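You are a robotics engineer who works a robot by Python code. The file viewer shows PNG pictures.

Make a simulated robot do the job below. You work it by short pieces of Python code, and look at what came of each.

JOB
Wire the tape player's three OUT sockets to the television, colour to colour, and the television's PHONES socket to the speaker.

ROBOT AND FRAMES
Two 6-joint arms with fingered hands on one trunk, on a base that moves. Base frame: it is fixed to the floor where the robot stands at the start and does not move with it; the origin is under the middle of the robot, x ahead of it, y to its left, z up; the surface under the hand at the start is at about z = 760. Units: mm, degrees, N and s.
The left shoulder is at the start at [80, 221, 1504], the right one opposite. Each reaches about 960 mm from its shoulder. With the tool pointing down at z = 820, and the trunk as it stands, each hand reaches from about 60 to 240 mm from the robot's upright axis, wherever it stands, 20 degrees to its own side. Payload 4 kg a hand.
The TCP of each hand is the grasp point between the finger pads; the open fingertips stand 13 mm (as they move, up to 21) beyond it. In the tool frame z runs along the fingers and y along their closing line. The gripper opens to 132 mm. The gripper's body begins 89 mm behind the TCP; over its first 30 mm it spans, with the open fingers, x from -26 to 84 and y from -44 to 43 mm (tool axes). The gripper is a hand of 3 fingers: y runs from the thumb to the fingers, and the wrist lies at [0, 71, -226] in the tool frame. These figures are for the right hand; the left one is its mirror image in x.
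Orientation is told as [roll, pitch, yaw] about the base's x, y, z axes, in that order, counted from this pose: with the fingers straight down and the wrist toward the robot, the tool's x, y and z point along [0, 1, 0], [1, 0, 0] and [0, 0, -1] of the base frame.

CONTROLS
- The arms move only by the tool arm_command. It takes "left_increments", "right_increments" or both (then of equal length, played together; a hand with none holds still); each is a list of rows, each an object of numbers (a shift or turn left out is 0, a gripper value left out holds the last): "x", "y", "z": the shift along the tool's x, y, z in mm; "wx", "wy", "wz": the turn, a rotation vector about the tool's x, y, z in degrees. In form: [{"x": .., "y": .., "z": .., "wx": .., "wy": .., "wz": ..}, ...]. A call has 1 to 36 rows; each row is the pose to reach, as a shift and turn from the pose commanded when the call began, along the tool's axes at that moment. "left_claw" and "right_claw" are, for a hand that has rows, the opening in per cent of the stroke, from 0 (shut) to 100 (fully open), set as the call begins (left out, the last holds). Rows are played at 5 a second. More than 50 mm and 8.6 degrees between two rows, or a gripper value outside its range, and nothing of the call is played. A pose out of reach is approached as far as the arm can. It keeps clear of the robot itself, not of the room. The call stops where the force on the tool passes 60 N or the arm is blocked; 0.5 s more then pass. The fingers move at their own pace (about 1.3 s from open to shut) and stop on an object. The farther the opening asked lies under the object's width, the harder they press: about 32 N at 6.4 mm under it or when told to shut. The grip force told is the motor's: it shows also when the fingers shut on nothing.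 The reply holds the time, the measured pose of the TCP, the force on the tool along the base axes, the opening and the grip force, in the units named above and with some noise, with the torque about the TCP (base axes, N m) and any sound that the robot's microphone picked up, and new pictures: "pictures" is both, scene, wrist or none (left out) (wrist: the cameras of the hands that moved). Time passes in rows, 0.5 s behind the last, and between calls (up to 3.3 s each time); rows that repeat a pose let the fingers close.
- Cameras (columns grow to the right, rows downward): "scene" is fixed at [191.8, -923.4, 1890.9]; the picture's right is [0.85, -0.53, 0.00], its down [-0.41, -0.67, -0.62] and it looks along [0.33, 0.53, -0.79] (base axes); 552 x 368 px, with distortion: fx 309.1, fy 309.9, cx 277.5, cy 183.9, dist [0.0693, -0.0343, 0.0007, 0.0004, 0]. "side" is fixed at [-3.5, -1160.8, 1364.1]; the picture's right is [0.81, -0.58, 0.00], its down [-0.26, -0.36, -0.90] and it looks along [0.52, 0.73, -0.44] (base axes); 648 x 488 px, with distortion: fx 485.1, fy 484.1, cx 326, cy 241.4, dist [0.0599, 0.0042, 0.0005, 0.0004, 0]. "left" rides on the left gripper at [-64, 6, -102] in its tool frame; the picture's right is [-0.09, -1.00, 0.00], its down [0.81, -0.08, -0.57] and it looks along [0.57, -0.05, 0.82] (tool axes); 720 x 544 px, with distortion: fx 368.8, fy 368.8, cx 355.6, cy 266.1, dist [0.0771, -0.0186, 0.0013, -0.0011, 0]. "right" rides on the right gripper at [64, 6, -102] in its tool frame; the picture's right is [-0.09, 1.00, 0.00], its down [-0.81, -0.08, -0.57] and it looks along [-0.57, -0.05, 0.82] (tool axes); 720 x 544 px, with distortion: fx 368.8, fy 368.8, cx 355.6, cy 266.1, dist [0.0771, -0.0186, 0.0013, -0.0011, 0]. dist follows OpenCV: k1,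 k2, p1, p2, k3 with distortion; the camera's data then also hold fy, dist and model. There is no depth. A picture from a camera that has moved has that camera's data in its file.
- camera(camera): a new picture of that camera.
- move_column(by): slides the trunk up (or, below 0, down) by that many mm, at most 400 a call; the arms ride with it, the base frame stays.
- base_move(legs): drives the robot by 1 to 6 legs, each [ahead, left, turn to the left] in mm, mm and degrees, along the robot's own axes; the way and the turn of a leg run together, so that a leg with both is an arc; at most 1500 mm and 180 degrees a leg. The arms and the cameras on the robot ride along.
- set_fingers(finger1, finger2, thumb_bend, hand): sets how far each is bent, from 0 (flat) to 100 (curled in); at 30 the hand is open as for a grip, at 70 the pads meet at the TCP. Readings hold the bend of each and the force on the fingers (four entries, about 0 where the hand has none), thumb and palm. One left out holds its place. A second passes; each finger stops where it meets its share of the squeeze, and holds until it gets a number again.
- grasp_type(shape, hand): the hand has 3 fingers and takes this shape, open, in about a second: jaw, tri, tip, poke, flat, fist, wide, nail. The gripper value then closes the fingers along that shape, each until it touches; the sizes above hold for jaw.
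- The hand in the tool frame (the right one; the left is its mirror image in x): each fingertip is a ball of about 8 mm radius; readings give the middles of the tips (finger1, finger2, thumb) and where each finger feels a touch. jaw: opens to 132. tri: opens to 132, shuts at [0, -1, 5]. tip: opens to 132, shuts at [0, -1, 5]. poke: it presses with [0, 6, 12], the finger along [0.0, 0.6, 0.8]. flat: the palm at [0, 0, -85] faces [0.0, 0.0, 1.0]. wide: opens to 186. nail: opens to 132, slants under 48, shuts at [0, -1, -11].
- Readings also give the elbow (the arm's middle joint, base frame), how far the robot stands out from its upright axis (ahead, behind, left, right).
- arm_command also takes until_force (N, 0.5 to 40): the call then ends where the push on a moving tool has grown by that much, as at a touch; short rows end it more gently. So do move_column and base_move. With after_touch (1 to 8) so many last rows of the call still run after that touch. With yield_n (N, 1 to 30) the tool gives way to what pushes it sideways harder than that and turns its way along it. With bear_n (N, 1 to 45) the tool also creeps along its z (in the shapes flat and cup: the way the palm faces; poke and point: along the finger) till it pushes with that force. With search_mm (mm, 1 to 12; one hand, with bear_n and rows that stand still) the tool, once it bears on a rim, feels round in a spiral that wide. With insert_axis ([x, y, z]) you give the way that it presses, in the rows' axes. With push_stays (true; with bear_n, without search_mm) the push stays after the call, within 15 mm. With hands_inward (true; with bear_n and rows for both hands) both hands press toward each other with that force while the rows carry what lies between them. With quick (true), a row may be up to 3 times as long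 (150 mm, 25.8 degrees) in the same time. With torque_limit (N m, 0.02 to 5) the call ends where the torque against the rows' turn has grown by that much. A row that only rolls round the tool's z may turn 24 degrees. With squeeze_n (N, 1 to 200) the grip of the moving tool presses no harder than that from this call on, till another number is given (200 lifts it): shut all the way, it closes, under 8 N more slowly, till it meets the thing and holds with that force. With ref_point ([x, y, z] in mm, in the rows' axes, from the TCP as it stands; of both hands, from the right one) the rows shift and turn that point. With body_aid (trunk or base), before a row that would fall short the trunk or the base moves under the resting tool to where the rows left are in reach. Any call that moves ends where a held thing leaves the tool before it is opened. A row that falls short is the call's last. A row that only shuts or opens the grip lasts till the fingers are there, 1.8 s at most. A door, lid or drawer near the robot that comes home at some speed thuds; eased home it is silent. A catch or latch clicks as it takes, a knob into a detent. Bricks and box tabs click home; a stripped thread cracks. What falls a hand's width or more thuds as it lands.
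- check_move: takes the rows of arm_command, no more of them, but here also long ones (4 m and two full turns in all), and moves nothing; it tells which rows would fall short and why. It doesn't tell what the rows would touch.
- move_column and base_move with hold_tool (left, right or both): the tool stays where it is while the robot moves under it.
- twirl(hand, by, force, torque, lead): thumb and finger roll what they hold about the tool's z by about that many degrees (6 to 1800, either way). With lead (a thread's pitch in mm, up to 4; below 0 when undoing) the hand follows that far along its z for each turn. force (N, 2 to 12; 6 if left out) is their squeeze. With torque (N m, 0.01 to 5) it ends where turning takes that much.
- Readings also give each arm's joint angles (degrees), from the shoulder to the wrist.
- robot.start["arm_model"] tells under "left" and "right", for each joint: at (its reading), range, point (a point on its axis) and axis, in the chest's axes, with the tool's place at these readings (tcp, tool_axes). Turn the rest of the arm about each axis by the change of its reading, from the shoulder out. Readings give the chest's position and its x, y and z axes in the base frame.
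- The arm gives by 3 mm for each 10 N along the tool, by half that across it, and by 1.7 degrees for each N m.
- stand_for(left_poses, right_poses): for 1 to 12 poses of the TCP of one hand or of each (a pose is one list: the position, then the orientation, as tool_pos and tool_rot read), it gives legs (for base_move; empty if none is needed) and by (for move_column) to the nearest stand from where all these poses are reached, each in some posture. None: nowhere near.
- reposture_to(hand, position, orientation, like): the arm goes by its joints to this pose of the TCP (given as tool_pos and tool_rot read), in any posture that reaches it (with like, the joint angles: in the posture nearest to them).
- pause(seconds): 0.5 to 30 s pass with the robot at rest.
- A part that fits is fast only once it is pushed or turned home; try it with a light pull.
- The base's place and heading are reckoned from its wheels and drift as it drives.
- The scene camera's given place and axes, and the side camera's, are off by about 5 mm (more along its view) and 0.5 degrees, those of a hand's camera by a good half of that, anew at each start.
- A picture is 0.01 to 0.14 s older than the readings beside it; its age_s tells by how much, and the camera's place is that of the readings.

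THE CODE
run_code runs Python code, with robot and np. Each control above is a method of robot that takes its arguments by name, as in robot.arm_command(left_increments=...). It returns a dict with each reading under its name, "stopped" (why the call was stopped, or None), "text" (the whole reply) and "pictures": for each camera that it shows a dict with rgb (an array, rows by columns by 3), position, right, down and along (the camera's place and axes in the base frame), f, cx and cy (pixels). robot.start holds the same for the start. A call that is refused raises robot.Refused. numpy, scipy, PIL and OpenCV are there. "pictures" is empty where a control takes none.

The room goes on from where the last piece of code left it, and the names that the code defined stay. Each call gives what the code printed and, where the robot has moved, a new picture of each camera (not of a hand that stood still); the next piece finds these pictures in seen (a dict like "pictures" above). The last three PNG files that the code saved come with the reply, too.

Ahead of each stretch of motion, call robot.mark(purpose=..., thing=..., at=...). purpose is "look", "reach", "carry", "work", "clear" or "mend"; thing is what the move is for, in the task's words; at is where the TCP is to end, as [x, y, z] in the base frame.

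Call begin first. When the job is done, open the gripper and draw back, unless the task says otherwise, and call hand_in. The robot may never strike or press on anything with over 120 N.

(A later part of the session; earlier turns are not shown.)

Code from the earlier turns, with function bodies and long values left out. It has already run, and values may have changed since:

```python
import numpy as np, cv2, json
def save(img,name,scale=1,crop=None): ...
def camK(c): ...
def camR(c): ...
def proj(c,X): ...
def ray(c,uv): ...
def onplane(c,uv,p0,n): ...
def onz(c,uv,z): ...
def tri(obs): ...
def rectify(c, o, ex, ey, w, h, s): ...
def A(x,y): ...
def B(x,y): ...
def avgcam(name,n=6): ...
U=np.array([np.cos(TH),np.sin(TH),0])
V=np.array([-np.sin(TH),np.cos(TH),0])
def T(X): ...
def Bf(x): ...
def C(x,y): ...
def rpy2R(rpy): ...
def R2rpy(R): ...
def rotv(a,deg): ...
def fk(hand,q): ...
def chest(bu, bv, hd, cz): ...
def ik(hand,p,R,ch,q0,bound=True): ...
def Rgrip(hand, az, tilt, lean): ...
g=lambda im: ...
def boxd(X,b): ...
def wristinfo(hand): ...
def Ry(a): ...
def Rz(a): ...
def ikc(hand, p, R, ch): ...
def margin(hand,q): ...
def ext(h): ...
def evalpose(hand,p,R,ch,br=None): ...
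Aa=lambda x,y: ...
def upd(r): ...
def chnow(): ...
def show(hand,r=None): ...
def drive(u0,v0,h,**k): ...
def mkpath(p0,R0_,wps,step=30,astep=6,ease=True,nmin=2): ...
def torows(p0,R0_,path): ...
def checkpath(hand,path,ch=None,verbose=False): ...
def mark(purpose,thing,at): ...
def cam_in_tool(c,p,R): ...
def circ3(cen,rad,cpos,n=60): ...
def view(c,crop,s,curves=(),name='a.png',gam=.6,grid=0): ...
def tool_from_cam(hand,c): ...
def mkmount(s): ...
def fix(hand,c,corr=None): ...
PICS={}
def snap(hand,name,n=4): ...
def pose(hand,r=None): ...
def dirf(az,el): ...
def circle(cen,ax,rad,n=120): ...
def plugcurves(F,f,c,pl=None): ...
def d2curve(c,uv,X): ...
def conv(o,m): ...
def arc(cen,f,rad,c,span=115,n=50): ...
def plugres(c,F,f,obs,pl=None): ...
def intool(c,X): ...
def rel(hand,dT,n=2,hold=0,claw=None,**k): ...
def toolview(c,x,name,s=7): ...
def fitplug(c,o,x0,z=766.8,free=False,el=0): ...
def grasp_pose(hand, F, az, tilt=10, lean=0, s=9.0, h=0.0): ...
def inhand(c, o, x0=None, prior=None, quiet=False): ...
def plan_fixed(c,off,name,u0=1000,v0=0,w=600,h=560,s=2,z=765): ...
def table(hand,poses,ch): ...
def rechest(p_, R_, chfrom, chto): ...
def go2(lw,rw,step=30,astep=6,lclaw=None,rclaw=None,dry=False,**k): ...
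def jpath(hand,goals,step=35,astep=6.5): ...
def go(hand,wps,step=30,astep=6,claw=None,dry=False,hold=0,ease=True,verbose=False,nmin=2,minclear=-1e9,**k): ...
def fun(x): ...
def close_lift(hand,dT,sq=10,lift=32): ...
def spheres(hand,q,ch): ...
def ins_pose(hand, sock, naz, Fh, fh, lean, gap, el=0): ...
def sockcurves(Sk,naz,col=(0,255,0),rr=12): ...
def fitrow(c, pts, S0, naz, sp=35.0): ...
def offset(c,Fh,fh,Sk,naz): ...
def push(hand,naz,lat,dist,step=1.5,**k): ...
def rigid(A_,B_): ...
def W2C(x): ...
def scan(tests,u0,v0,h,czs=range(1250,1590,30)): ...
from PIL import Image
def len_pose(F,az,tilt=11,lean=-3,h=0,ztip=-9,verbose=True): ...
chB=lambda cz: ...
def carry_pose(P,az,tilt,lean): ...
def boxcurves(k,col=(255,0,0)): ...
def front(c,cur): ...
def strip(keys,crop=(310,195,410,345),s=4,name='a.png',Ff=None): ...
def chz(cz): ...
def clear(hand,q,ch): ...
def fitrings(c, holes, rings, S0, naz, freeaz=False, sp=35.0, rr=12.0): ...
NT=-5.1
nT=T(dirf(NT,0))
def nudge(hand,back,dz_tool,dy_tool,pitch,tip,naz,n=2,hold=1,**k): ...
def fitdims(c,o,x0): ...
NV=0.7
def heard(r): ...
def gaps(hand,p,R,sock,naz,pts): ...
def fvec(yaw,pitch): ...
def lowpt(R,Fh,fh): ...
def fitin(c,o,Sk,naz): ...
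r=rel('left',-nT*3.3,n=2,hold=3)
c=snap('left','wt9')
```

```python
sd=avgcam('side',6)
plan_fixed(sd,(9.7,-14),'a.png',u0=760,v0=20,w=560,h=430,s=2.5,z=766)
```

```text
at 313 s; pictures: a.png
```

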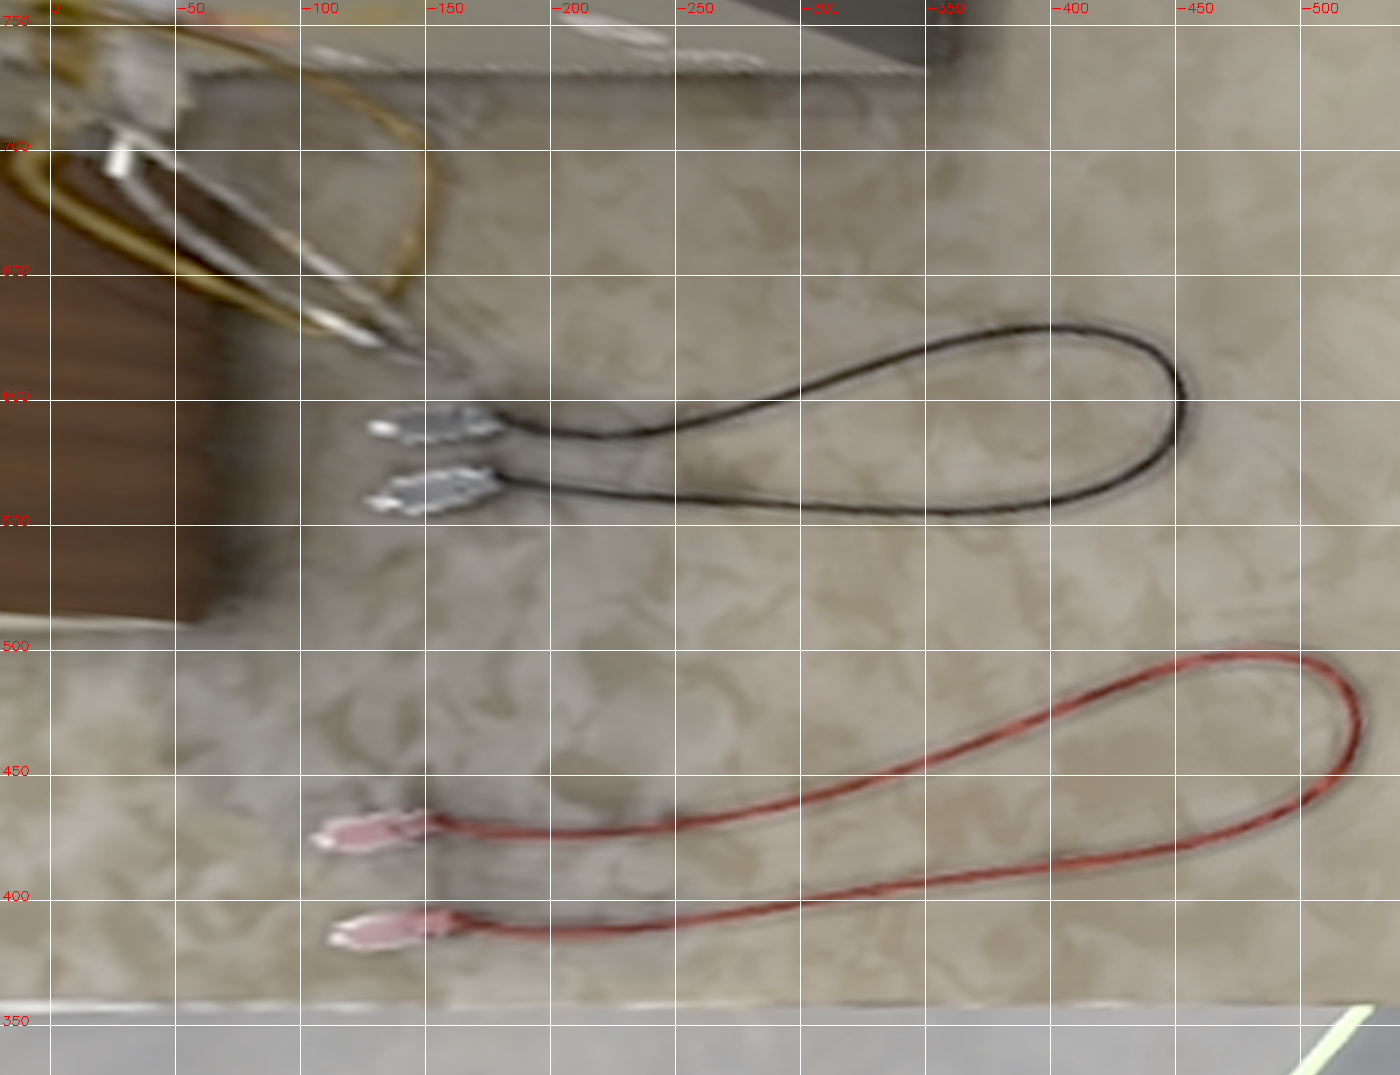

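```python
p0,R0=pose('left'); pT=T(p0); zt=T(R0[:,2])
w1=[(pT-zt*25-nT*3,R0),(pT-zt*60-nT*12+[0,0,10],R0),(np.array([708,185,915]),Rgrip('left',8,6,-42))]
go('left',w1,dry=True,verbose=True)
Fr=np.array([420,-94,766.8])
for cz in (1450,1480,1515,1545):
    ch=(chnow()[0]*[1,1,0]+[0,0,cz],chnow()[1]); print(cz)
    pg,Rg=grasp_pose('left',Fr,96,10,-1.5,s=8)
    pg2,Rg2=grasp_pose('left',np.array([380,-100,766.8]),96,7,-1,s=8)
    ps=[('g',pg,Rg),('g+27',pg+[0,0,27],Rg),('g2',pg2,Rg2),('g2+27',pg2+[0,0,27],Rg2)]
    for ln in (10,20,30):
        p_,R_=ins_pose('left',np.array([727,-108,803.6]),NV,np.array([19.5,-1.6,-4.6]),fvec(-6,9),ln,0); ps.append(('tv%d'%ln,p_,R_))
    table('left',ps,ch)
```

```text
0 [732.1 148.9 809.8] [  68.5   23.4    0.    57.2    1.6  -69.2 -122.3] 666 (8.7, 'tape', 'dip')
1 [726.1 162.7 829.8] [  70.1   22.6    0.    61.7    1.9  -73.  -124. ] 654 (19.7, 'tape', 'thumbknuckle')
2 [718.6 175.2 851.1] [  71.8   21.9    0.    66.4    2.2  -77.1 -125.5] 642 (30.1, 'tape', 'thumbdip')
3 [714.8 180.  869.2] [  72.7   21.7    0.    69.6    2.4  -81.3 -123.6] 632 (37.6, 'spk', 'dip')
4 [712.  182.9 885.8] [  73.6   21.7    0.    72.     2.7  -85.9 -120. ] 625 (40.0, 'spk', 'dip')
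5 [709.7 184.6 900.8] [  74.4   21.8    0.    74.     3.   -90.1 -116.2] 618 (41.7, 'spk', 'dip')
6 [708.5 185.1 910.8] [  74.9   21.9    0.    75.3    3.4  -93.  -113.3] 614 (42.4, 'spk', 'dip')
7 [708. 185. 915.] [  75.1   21.9    0.    75.9    3.6  -94.3 -111.9] 612 (42.6, 'spk', 'dip')
path n 8 margin 20.7 Dmax 666 clear (8.7, 'tape', 'dip') maxdq 4.7 end q [  75.1   21.9    0.    75.9    3.6  -94.3 -111.9]
1450
   g [  13.5  -13.5    0.    94.1   15.2 -117.4   39.7] m -2 D 544 (7.9, 'table', 'dip')
   g+27 [  13.5  -14.4    0.    99.5   15.9 -121.7   41.1] m -7 D 521 (34.9, 'table', 'dip')
   g2 [  10.3  -18.9    0.    98.5   19.3 -114.4   41.7] m 1 D 526 (7.6, 'table', 'dip')
   g2+27 [  10.3  -19.9    0.   103.9   20.1 -118.5   43.3] m -4 D 502 (34.6, 'table', 'dip')
   tv10 [ 16.1  15.7   0.   64.5 -49.3 -92.5 -64.7] m 22 D 647 (0.1, 'tv', 'dip')
   tv20 [ 12.5  20.1   0.   54.4 -56.9 -96.2 -60.6] m 19 D 672 (0.1, 'tv', 'dip')
   tv30 [  9.6  26.8   0.   38.8 -63.2 -99.2 -54.4] m 16 D 701 (0.2, 'tv', 'dip')
1480
   g [  13.5  -12.     0.    87.6   14.6 -112.5   38.3] m 2 D 570 (7.9, 'table', 'dip')
   g+27 [  13.5  -13.4    0.    93.5   15.2 -116.9   39.6] m -2 D 547 (34.9, 'table', 'dip')
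   g2 [  10.3  -17.4    0.    92.1   18.7 -109.8   39.9] m 5 D 553 (7.6, 'table', 'dip')
   g2+27 [  10.3  -18.8    0.    97.9   19.2 -113.9   41.5] m 1 D 529 (34.6, 'table', 'dip')
   tv10 [ 16.1  17.7   0.   56.3 -49.3 -88.5 -60.1] m 27 D 668 (0.2, 'tv', 'dip')
   tv20 [ 12.5  23.3   0.   43.8 -56.5 -92.1 -54.4] m 23 D 694 (0.2, 'tv', 'dip')
   tv30 out 723
1515
   g [  13.5   -9.8    0.    79.2   14.1 -106.6   36.7] m 8 D 601 (7.9, 'table', 'dip')
   g+27 [  13.5  -11.6    0.    85.8   14.5 -111.2   37.9] m 4 D 577 (34.9, 'table', 'dip')
   g2 [  10.3  -15.1    0.    83.9   18.1 -104.1   38. ] m 11 D 584 (7.6, 'table', 'dip')
   g2+27 [  10.3  -16.9    0.    90.3   18.5 -108.5   39.5] m 7 D 560 (34.6, 'table', 'dip')
   tv10 [ 16.1  21.6   0.   43.9 -49.8 -82.9 -53.5] m 32 D 693 (0.2, 'tv', 'dip')
   tv20 [ 12.5  32.6   0.   20.2 -56.8 -84.2 -42.5] m 18 D 719 (0.2, 'tv', 'dip')
   tv30 out 749
1545
   g [  13.5   -7.2    0.    71.1   13.7 -101.2   35.3] m 14 D 628 (7.9, 'table', 'dip')
   g+27 [  13.5   -9.5    0.    78.5   14.  -106.1   36.5] m 9 D 604 (34.9, 'table', 'dip')
   g2 [ 10.3 -12.7   0.   76.1  17.8 -99.1  36.3] m 16 D 612 (7.6, 'table', 'dip')
   g2+27 [  10.3  -14.9    0.    83.2   18.1 -103.6   37.8] m 11 D 587 (34.6, 'table', 'dip')
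   tv10 [ 16.1  28.6   0.   25.8 -51.4 -75.8 -44.8] m 24 D 716 (0.2, 'tv', 'dip')
   tv20 out 742
   tv30 out 771
at 313 s; pictures: none, as the robot has not moved
```

```python
mark('clear','white plug at the tape player',[708,185,987])
r=rel('left',nT*2.2,n=1,hold=2,claw=16,squeeze_n=10)
r=go('left',w1,step=26,astep=6)
r=upd(robot.move_column(by=72)); show('left'); print(r['chest position'])
c=snap('left','wt10'); view(c,(0,0,720,544),2)
pg,Rg=grasp_pose('left',Fr,96,10,-1.5,s=8)
w2=[(np.array([690,160,1035]),Rgrip('left',42,4,-50)),(np.array([625,50,1050]),Rgrip('left',78,4,-50)),(np.array([520,-70,1025]),Rgrip('left',92,5,-44)),(np.array([445,-112,900]),Rgrip('left',96,8,-22)),(pg+[0,0,27],Rgrip('left',96,10,-3))]
go('left',w2,step=42,astep=7.5,dry=True,verbose=True)
```

```text
t 314.0 stop: None | T pos [734.7 143.1 798. ] F(T) [ 0.4 -0.3  0. ] M [0.01, -0.02, -0.01] open 21.5 grip 0.1
   q [68.3, 24.3, 0.0, 53.9, 1.7, -67.0, -122.4] tips [[-11.9, 18.2, -10.7], [11.8, 17.9, -11.3], [0.6, -18.8, -12.3]] ff [0.0, 0.1, 0.1, 0.0, 0.1, 0.1] bend [69.0, 70.0, 48.0]
   > left_mean force: [0.13, -0.12, 0.14]
   > right_mean force: [-0.05, 0.05, 0.38]
   > left joints allow a turn about the tool's z of: [40.0, -50.0]
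path n 8 margin 21.0 Dmax 670 clear (7.8, 'tape', 'dip') maxdq 4.8 end q [  74.9   22.1    0.    75.3    3.6  -94.  -111.8]
t 316.2 stop: None | T pos [707.6 187.9 914.7] F(T) [0.4 0.4 0.4] M [0.01, -0.01, 0.01] open 20.5 grip 0.1
   q [75.7, 22.3, 0.0, 75.6, 3.6, -94.4, -112.9] tips [[-11.9, 18.2, -10.7], [11.8, 17.9, -11.3], [0.6, -18.8, -12.3]] ff [0.1, 0.0, 0.1, 0.1, 0.0, 0.1] bend [69.0, 70.0, 48.0]
   > left joints allow a turn about the tool's z of: [60.0, -40.0]
t 317.6 stop: None | T pos [708.6 188.1 987.6] F(T) [-0.2  0.3 -0.1] M [0.0, -0.01, 0.03] open 20.5 grip 0.2
   q [75.7, 22.3, 0.0, 75.4, 3.7, -94.3, -112.9] tips [[-11.9, 18.2, -10.7], [11.8, 17.9, -11.3], [0.6, -18.8, -12.3]] ff [0.0, 0.1, 0.0, 0.0, 0.0, 0.0] bend [69.0, 70.0, 48.0]
[-16.3, -135.7, 1526.6]
0 [706.6 186.5 994.7] [  75.5   21.4    0.    77.4    4.1  -95.4 -109.2] 607 (54.0, 'spk', 'dip')
1 [ 704.7  183.5 1006.9] [  76.2   19.2    0.    82.1    5.4  -98.  -102.5] 591 (59.5, 'spk', 'dip')
2 [ 701.3  178.1 1017.8] [  76.7   16.6    0.    87.2    6.8 -100.3  -95.5] 572 (64.3, 'spk', 'dip')
3 [ 696.8  170.9 1026.9] [  76.9   13.7    0.    92.2    8.1 -102.2  -88.2] 552 (68.3, 'spk', 'dip')
4 [ 691.5  162.5 1033.6] [  76.9   10.5    0.    97.1    9.3 -103.4  -80.7] 532 (68.3, 'spk', 'thumbdip')
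5 [ 685.1  151.5 1038.2] [  75.9    6.8    0.   102.5    9.2 -104.   -72.4] 508 (56.8, 'spk', 'thumbdip')
6 [ 675.3  133.5 1042.4] [  73.6    2.1    0.   108.9    8.2 -104.3  -63.2] 479 (41.6, 'spk', 'thumbdip')
7 [ 662.7  110.6 1046. ] [  70.2   -3.1    0.   115.2    6.9 -104.2  -53. ] 449 (31.1, 'spk', 'thumbdip')
8 [ 647.7   84.9 1048.6] [  65.4   -8.5    0.   121.1    5.  -103.5  -41.7] 419 (28.4, 'spk', 'thumbknuckle')
9 [ 631.    58.7 1049.9] [  59.3  -13.7    0.   126.     2.8 -102.4  -29.2] 394 (29.8, 'spk', 'thumbknuckle')
10 [ 611.5   31.4 1049.2] [  52.2  -18.     0.   129.7    0.3 -102.3  -18.1] 375 (30.5, 'spk', 'thumbknuckle')
11 [ 585.9   -2.3 1045.1] [  42.7  -22.3    0.   132.6   -2.2 -102.6   -5.7] 359 (28.4, 'spk', 'thumbknuckle')
12 [ 557.3  -36.2 1038.1] [  31.2  -25.9    0.   134.3   -4.2 -102.9    8.9] 350 (26.2, 'spk', 'thumbdip')
13 [ 529.8  -62.9 1029. ] [  20.   -28.1    0.   134.5   -5.2 -103.6   23.4] 348 (36.3, 'spk', 'thumbdip')
14 [ 505.6  -78.8 1015. ] [  13.5  -28.1    0.   133.3   -3.9 -107.    32.4] 355 (55.0, 'spk', 'thumbdip')
15 [482.4 -92.3 985.6] [   9.4  -27.2    0.   129.2   -0.7 -109.2   38.7] 377 (48.8, 'spk', 'dip')
16 [ 462.1 -103.6  947.1] [   6.8  -25.8    0.   122.8    3.1 -109.2   43.4] 411 (55.0, 'spk', 'dip')
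17 [ 447.2 -111.   907.5] [   6.2  -23.5    0.   115.3    6.8 -108.6   45.8] 449 (65.2, 'spk', 'dip')
18 [ 437.2 -114.4  870.7] [   7.7  -20.4    0.   107.1    9.9 -109.1   44.7] 488 (69.1, 'spk', 'knuckle')
19 [ 428.5 -114.9  831.9] [   9.8  -16.7    0.    97.3   12.4 -109.    42.1] 531 (70.0, 'spk', 'knuckle')
20 [ 423.9 -113.1  801.4] [  11.8  -13.3    0.    88.4   13.6 -108.5   39.4] 567 (51.8, 'table', 'dip')
21 [ 422.7 -111.6  786.9] [  12.9  -11.4    0.    83.7   13.9 -108.    37.9] 585 (35.8, 'table', 'dip')
path n 22 margin 5.8 Dmax 607 clear (26.2, 'spk', 'thumbdip') maxdq 14.6 end q [  12.9  -11.4    0.    83.7   13.9 -108.    37.9]
at 318 s; pictures: scene, right, left, side, a.png
```

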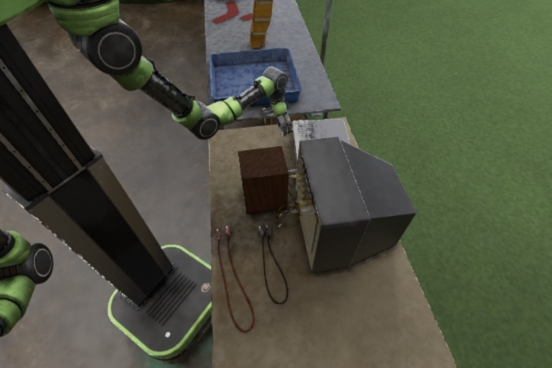

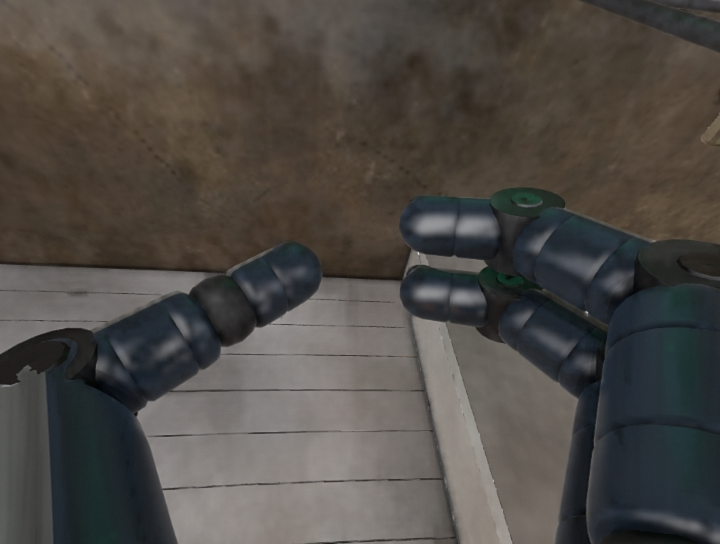

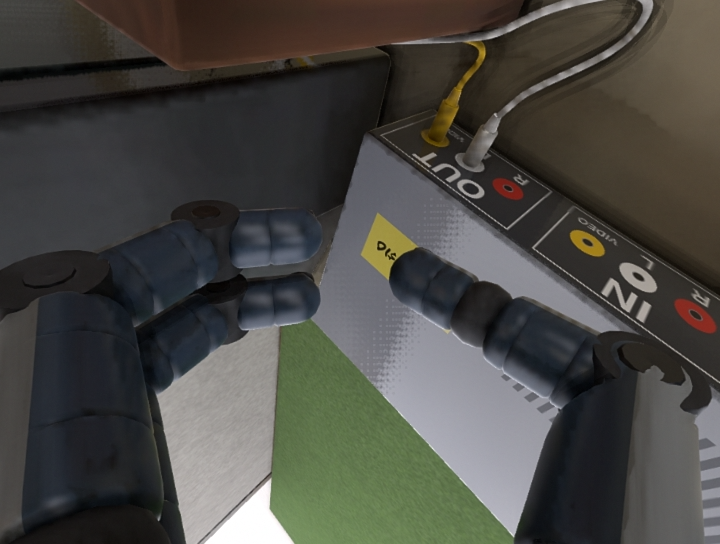

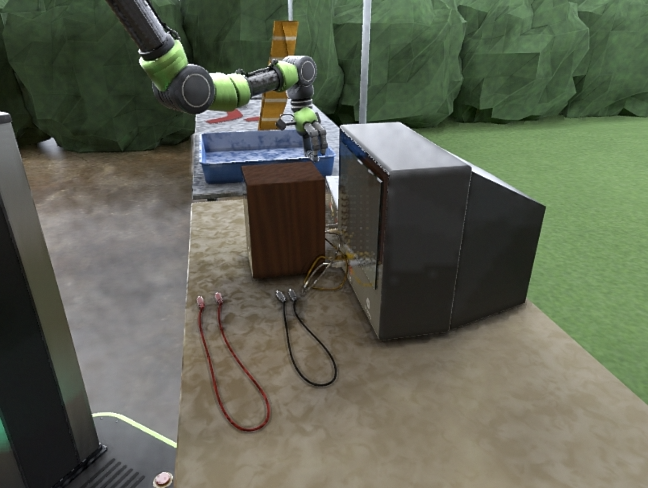

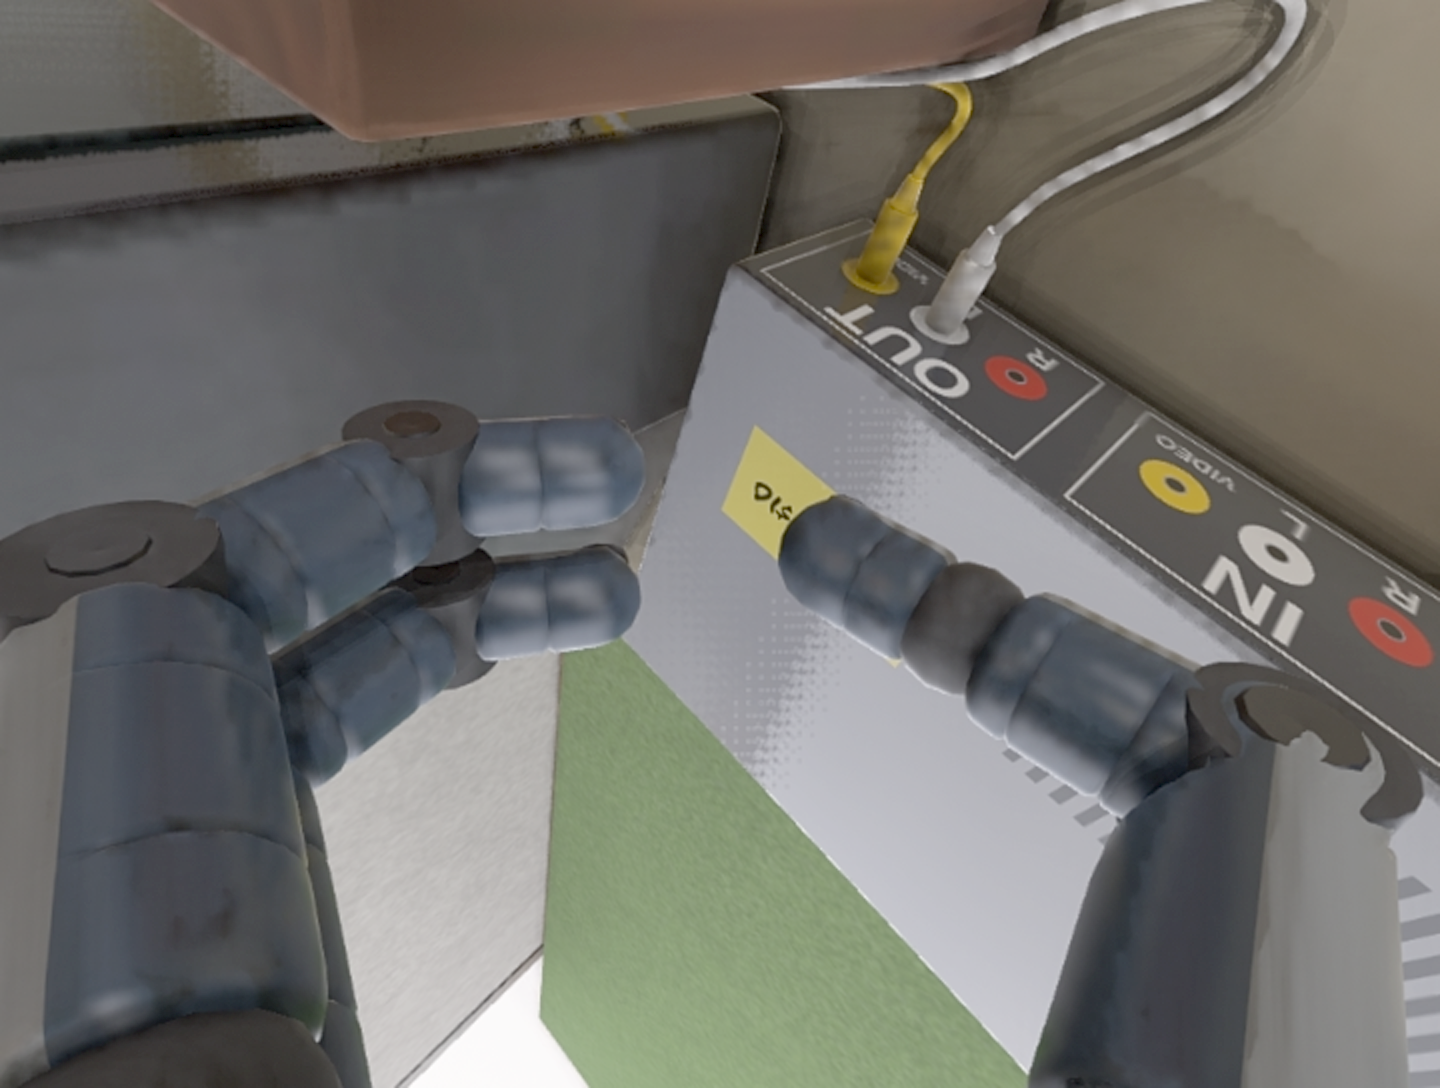

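```python
P=onz(c,(385,245),841); print(T(P))
ims=[]
for k in ['tp9','gap2','gap3','gap5','wg2','wt10','tp1','wt1','top']:
    cc=PICS[k]
    try:
        im=rectify(cc,P+Bf([70,70,0]),-V,-U,140,140,3); ims.append((255*(im/255.)**.6).astype(np.uint8))
    except Exception as e: print(k,e)
rows=[np.concatenate(ims[i:i+3],1) for i in (0,3,6)]
Image.fromarray(np.concatenate(rows,0)).save('a.png')
```

```text
[[838.8 118.8 841. ]]
at 318 s; pictures: a.png
```

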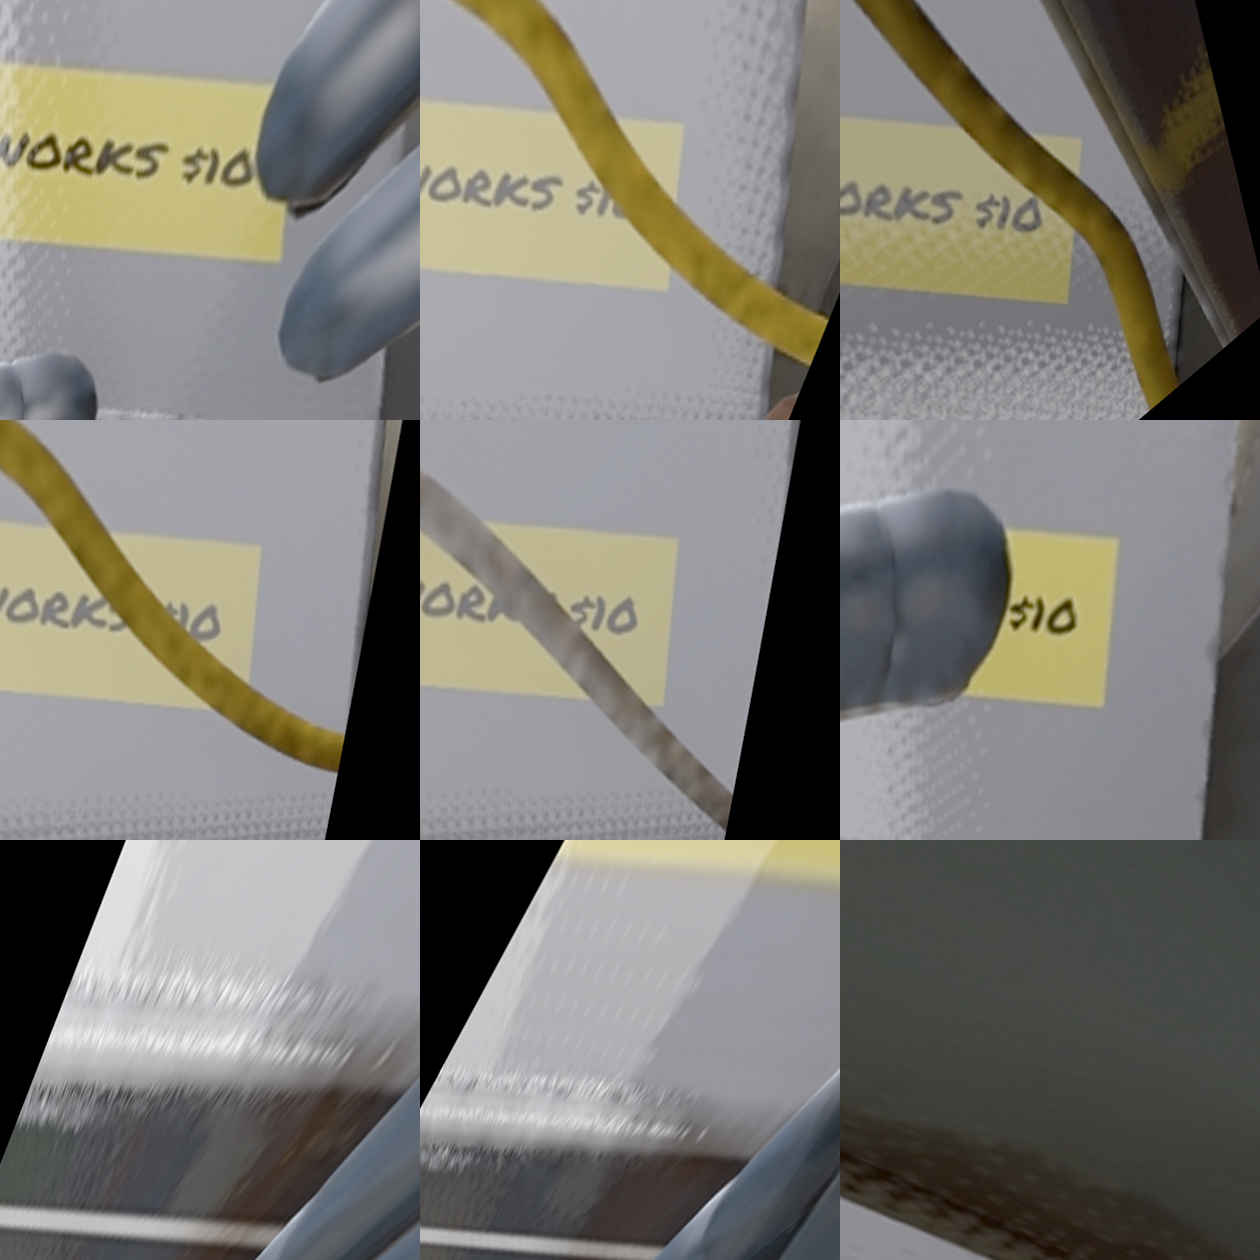

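```python
w2=[(np.array([692,162,1035]),Rgrip('left',42,4,-50)),(np.array([638,50,1050]),Rgrip('left',78,4,-50)),(np.array([560,-85,1015]),Rgrip('left',90,5,-44)),(np.array([462,-118,895]),Rgrip('left',95,8,-22)),(pg+[0,0,27],Rgrip('left',96,10,-3))]
w=go('left',w2,step=40,astep=7,dry=True)
p0,R0=pose('left'); path=mkpath(p0,R0,[(Bf(p),R) for p,R in w2],40,7)
print(robot.check_move(left_increments=torows(p0,R0,path))['text'])
```

```text
path n 23 margin 5.7 Dmax 608 clear (22.9, 'spk', 'thumbknuckle') maxdq 13.1 end q [  12.9  -11.4    0.    83.7   13.9 -108.    37.9]
every row is in reach
left fingertips at the last pose, as now bent (base frame): [[360.0, -288.0, 796.0], [367.0, -266.0, 800.0], [328.0, -267.0, 797.0]]
at 318 s; pictures: scene, side
```

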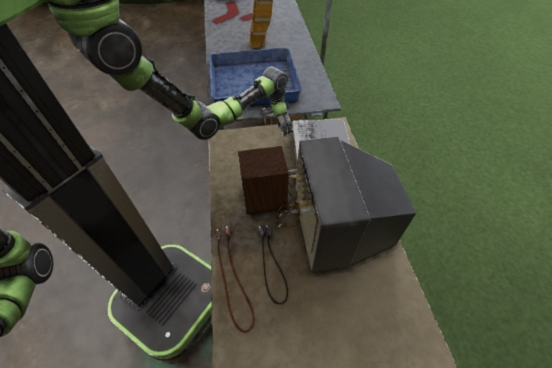

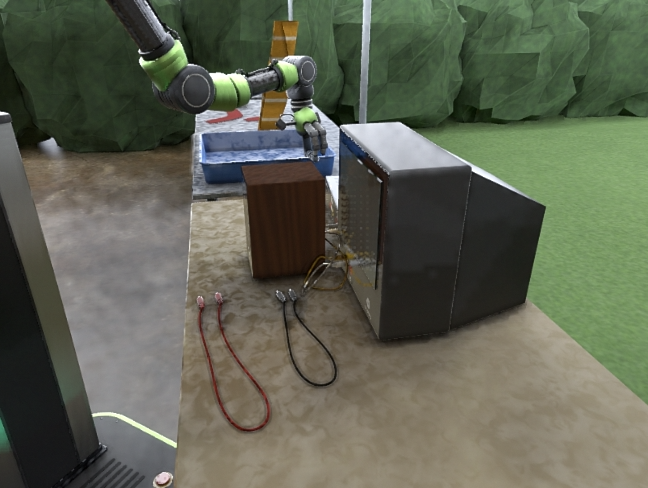

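```python
mark('reach','red plug (television end)',pg)
r=go('left',w2,step=40,astep=7,hold=1,claw=16,minclear=15)
c=snap('left','r1pre'); f=view(c,(270,140,510,340),5,plugcurves(Bf(Fr),dirf(100,0),c))
```

```text
path n 23 margin 5.7 Dmax 608 clear (22.9, 'spk', 'thumbknuckle') maxdq 13.1 end q [  12.9  -11.4    0.    83.7   13.9 -108.    37.9]
t 323.5 stop: None | T pos [ 425.  -112.4  786. ] F(T) [-0.   0.5  0.5] M [-0.03, -0.02, -0.01] open 20.5 grip 0.0
   q [13.6, -11.8, 0.0, 84.3, 13.5, -107.8, 37.4] tips [[-11.9, 18.2, -10.7], [11.8, 17.9, -11.3], [0.6, -18.8, -12.3]] ff [0.0, 0.0, 0.1, 0.1, 0.1, 0.0] bend [69.0, 70.0, 48.0]
   > left joints allow a turn about the tool's z of: [40.0, -70.0]
at 323 s; pictures: scene, left, side, a.png
```

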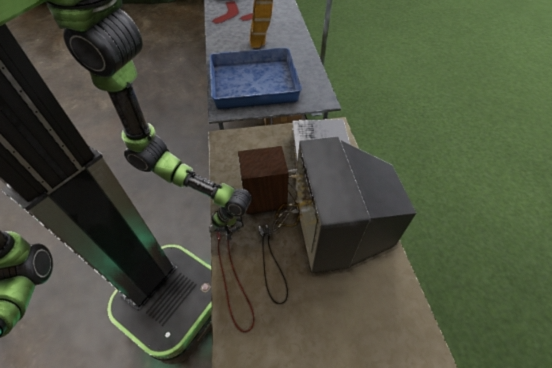

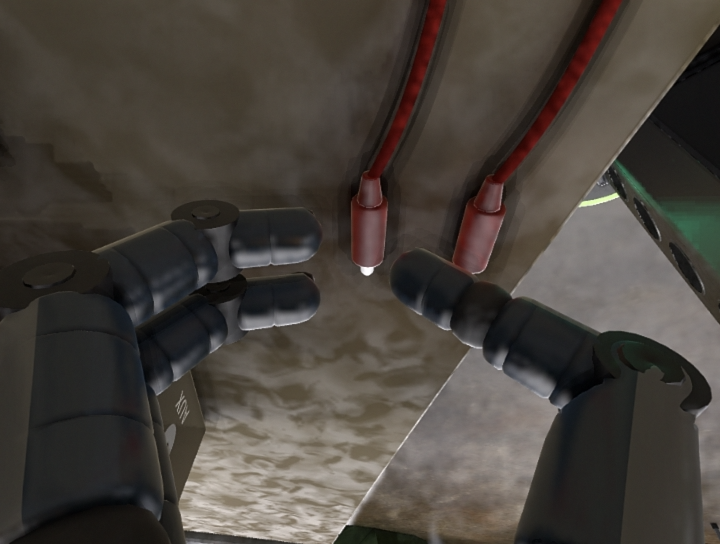

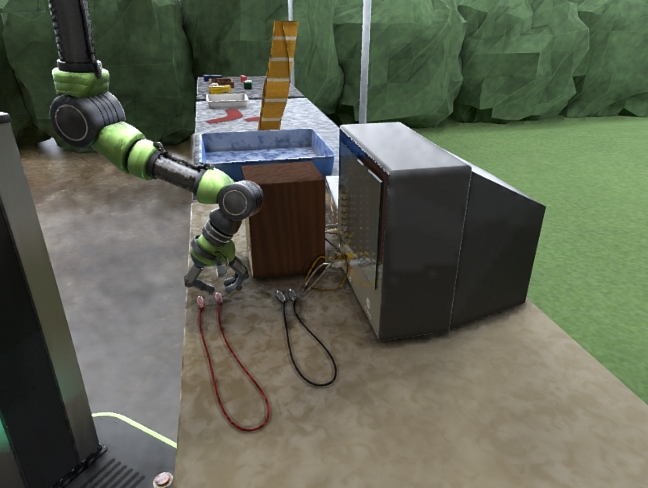

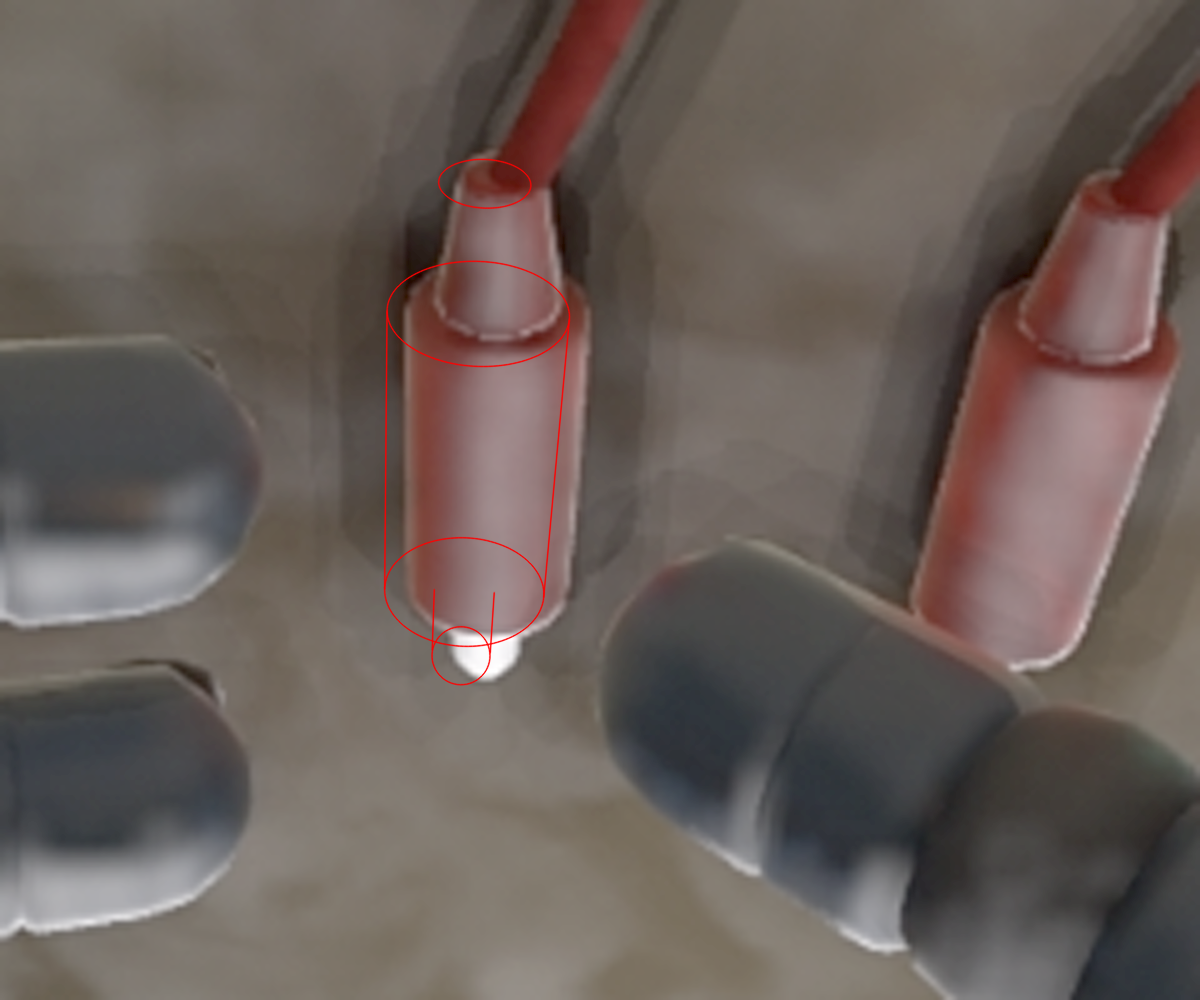

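```python
o={'S':[f(405,320),f(406,450),f(408,570),f(589,325),f(580,450),f(570,575)],'F':[f(425,615),f(455,631),f(525,632),f(555,613)],'T':[f(485,682),f(456,660),f(516,660)],'E':[f(480,201),f(520,201)],'B':[f(470,362),f(530,361)][:0]}
F,az,el=fitplug(c,o,[419,-95,101])
o2={'S':[f(980,330),f(948,470),f(918,590),f(1178,350),f(1135,490),f(1090,625)],'F':[f(1020,669),f(1060,661)],'E':[f(1110,216),f(1145,219)]}
Fn,azn,_=fitplug(c,o2,[380,-100,101])
view(c,(270,140,510,340),5,plugcurves(Bf(F),dirf(az,0),c)+plugcurves(Bf(Fn),dirf(azn,0),c),'b.png')
pg,Rg=grasp_pose('left',F,az-5,9.5,-1.3,s=8)
r=go('left',[(pg+[0,0,3.5],Rg)],step=10,astep=5,hold=1)
c=snap('left','r1pre2'); f=view(c,(270,180,520,340),5,plugcurves(Bf(F),dirf(az,0),c)); print(pg,T(c['tool'][0]))
strip(['y2pre2','w1pre2','w_rg','r1pre2'],crop=(310,195,410,345),s=4,name='c.png')
```

```text
plug F [418.2 -95.  766.8] az 101.3 el 0.0 maxres 0.95
plug F [ 378.2 -103.3  766.8] az 102.2 el 0.0 maxres 0.29
path n 5 margin 7.9 Dmax 609 clear (11.3, 'table', 'dip') maxdq 1.9 end q [  13.9   -9.1    0.    76.9   14.3 -105.    35.8]
t 324.8 stop: None | T pos [ 421.2 -111.5  764.1] F(T) [0.6 0.1 0.2] M [0.01, -0.01, 0.0] open 20.5 grip 0.0
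   q [14.3, -9.7, 0.0, 78.0, 13.9, -105.6, 35.7] tips [[-11.9, 18.2, -10.7], [11.8, 17.9, -11.3], [0.6, -18.8, -12.3]] ff [0.0, 0.0, 0.0, 0.1, 0.0, 0.1] bend [69.0, 70.0, 48.0]
   > left joints allow a turn about the tool's z of: [210.0, -80.0]
[ 420.9 -112.7  759.8] [ 420.4 -112.3  764.2]
at 325 s; pictures: scene, left, side, b.png, a.png, c.png
```

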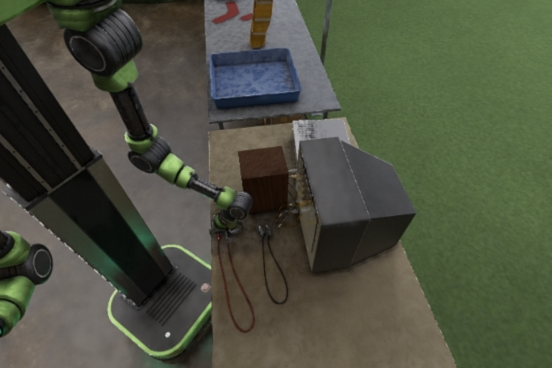

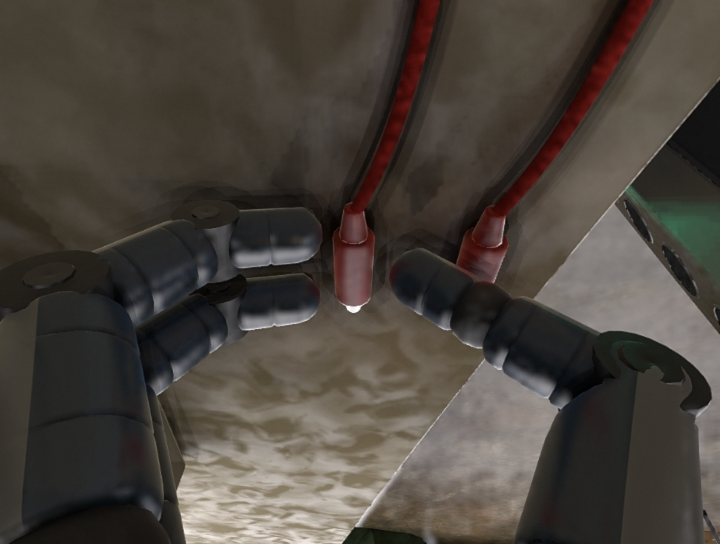

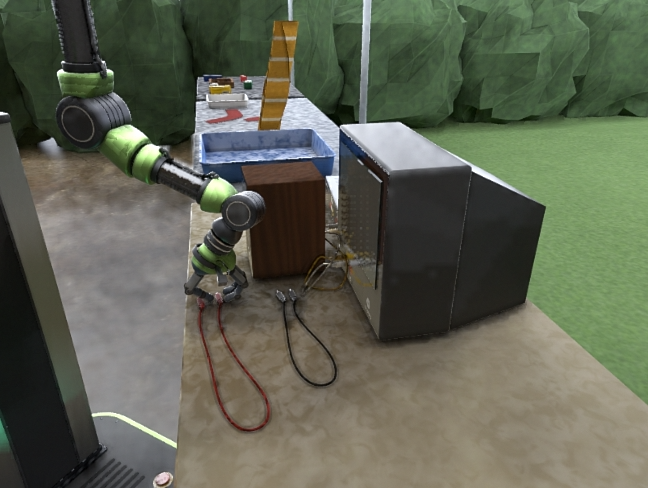

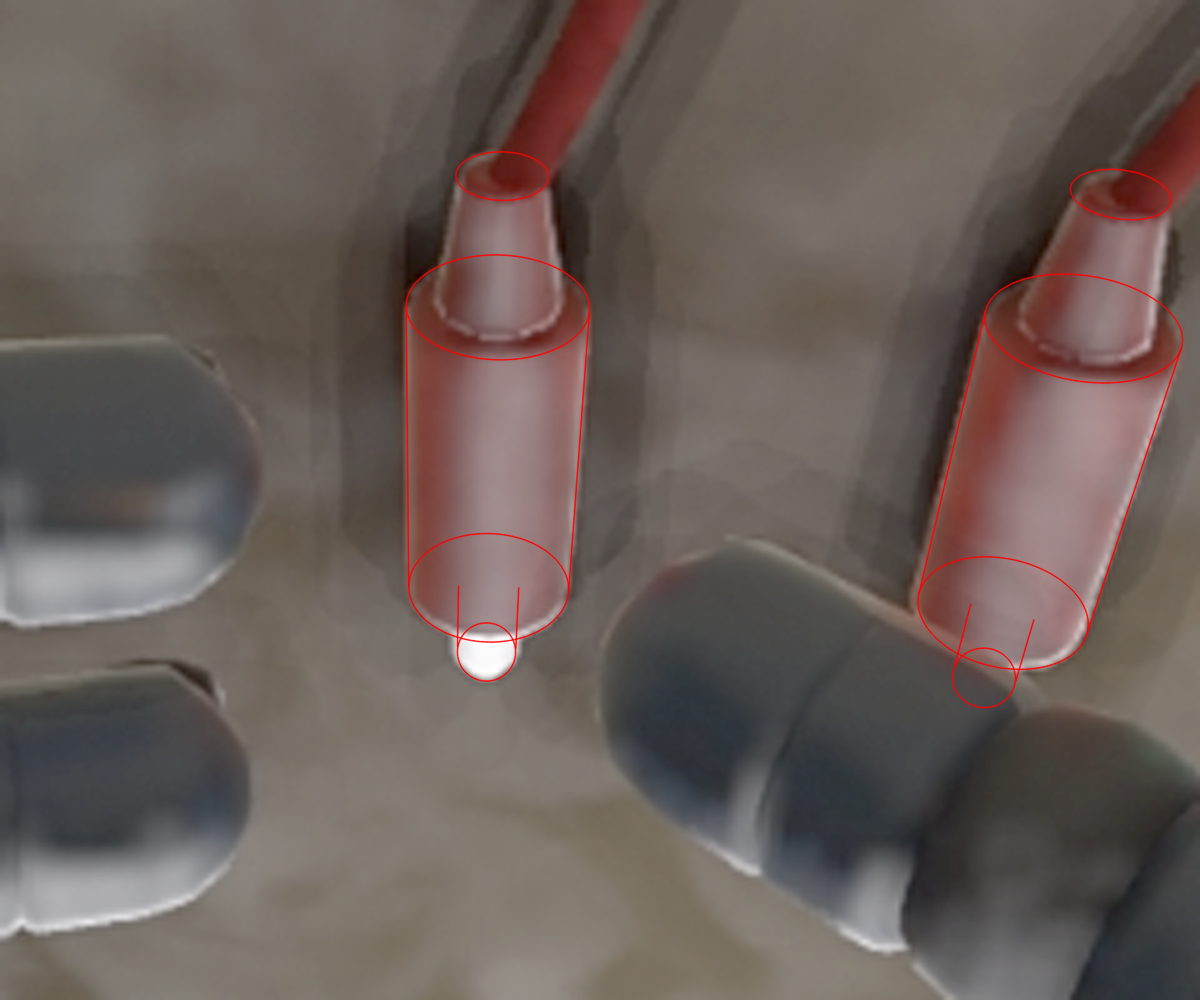

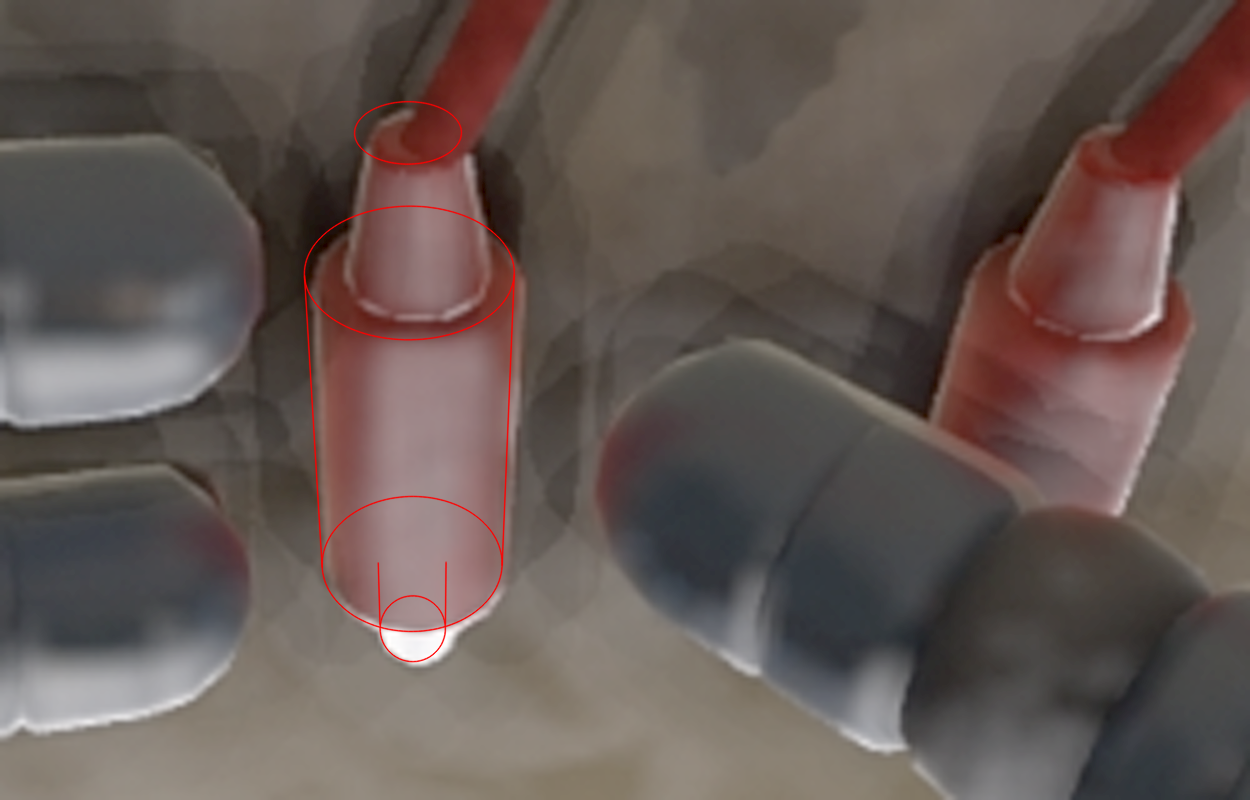

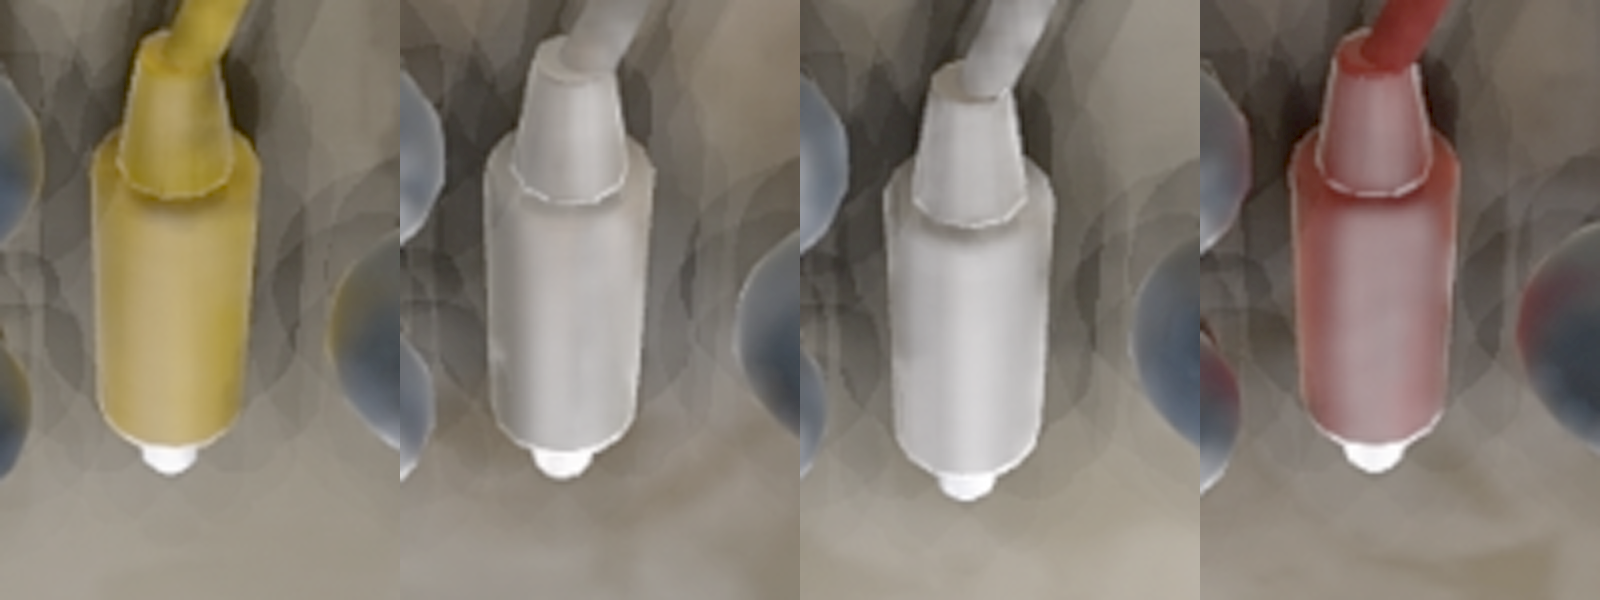

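```python
r=close_lift('left',[0.3,0,-4.2],sq=10)
mark('carry','red plug to the television',[690,-108,800])
r=rel('left',[4,-2,24],n=3,hold=1)
c=snap('left','r1lift'); f=view(c,(300,190,420,340),7)
strip(['w1lift','w_lift2','r1lift'],crop=(310,195,410,345),s=4,name='c.png')
```

```text
t 325.8 stop: None | T pos [ 421.5 -111.7  760.1] F(T) [-0.4  0.   4. ] M [-0.04, 0.03, -0.04] open 21.5 grip 0.1
   q [14.4, -9.2, 0.0, 76.5, 13.8, -104.8, 35.3] tips [[-11.9, 18.2, -10.7], [11.8, 17.9, -11.3], [0.6, -18.8, -12.3]] ff [0.6, 0.1, 0.1, 0.0, 3.3, 0.0] bend [70.0, 70.0, 48.0]
   > left_mean force: [-0.75, 0.41, 3.0]
   > left_touch: [[-15.9, 13.4, -2.6], -, [-5.1, -17.1, -2.2]]
   > right_mean force: [-0.04, 0.22, -0.03]
   > left joints allow a turn about the tool's z of: [210.0, -80.0]
t 327.1 stop: None | T pos [ 422.1 -111.1  758.3] F(T) [-0.2  0.3  1.4] M [-0.01, -0.02, -0.02] open 8.4 grip 9.8
   q [14.4, -9.3, 0.0, 76.5, 13.8, -104.6, 35.3] tips [[-12.5, 10.3, -11.9], [11.9, 10.8, -11.3], [-0.2, -11.6, -12.6]] ff [3.9, 4.0, 0.0, 0.0, 7.4, 0.0] bend [73.0, 73.0, 55.0]
   > left_mean force: [-0.04, 0.08, 2.97]
   > left_touch: [[-10.4, 6.7, -10.6], [10.2, 5.2, -8.3], [-0.1, -6.4, -11.4]]
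   > right_mean force: [0.1, -0.05, -0.1]
   > left joints allow a turn about the tool's z of: [210.0, -80.0]
t 328.2 stop: None | T pos [ 425.8 -112.7  782.2] F(T) [ 0.4  0.2 -0.5] M [0.01, 0.03, -0.02] open 8.0 grip 9.9
   q [14.4, -10.3, 0.0, 81.8, 14.1, -108.7, 36.4] tips [[-12.8, 10.6, -10.7], [11.9, 10.8, -11.3], [-0.2, -11.6, -12.6]] ff [3.7, 3.4, 0.1, 0.0, 7.0, 0.1] bend [73.0, 73.0, 55.0]
   > left_touch: [[-9.0, 5.7, -10.2], [10.0, 5.2, -8.5], [-0.1, -6.5, -11.4]]
   > left joints allow a turn about the tool's z of: [30.0, -80.0]
at 328 s; pictures: scene, left, side, a.png, c.png
```

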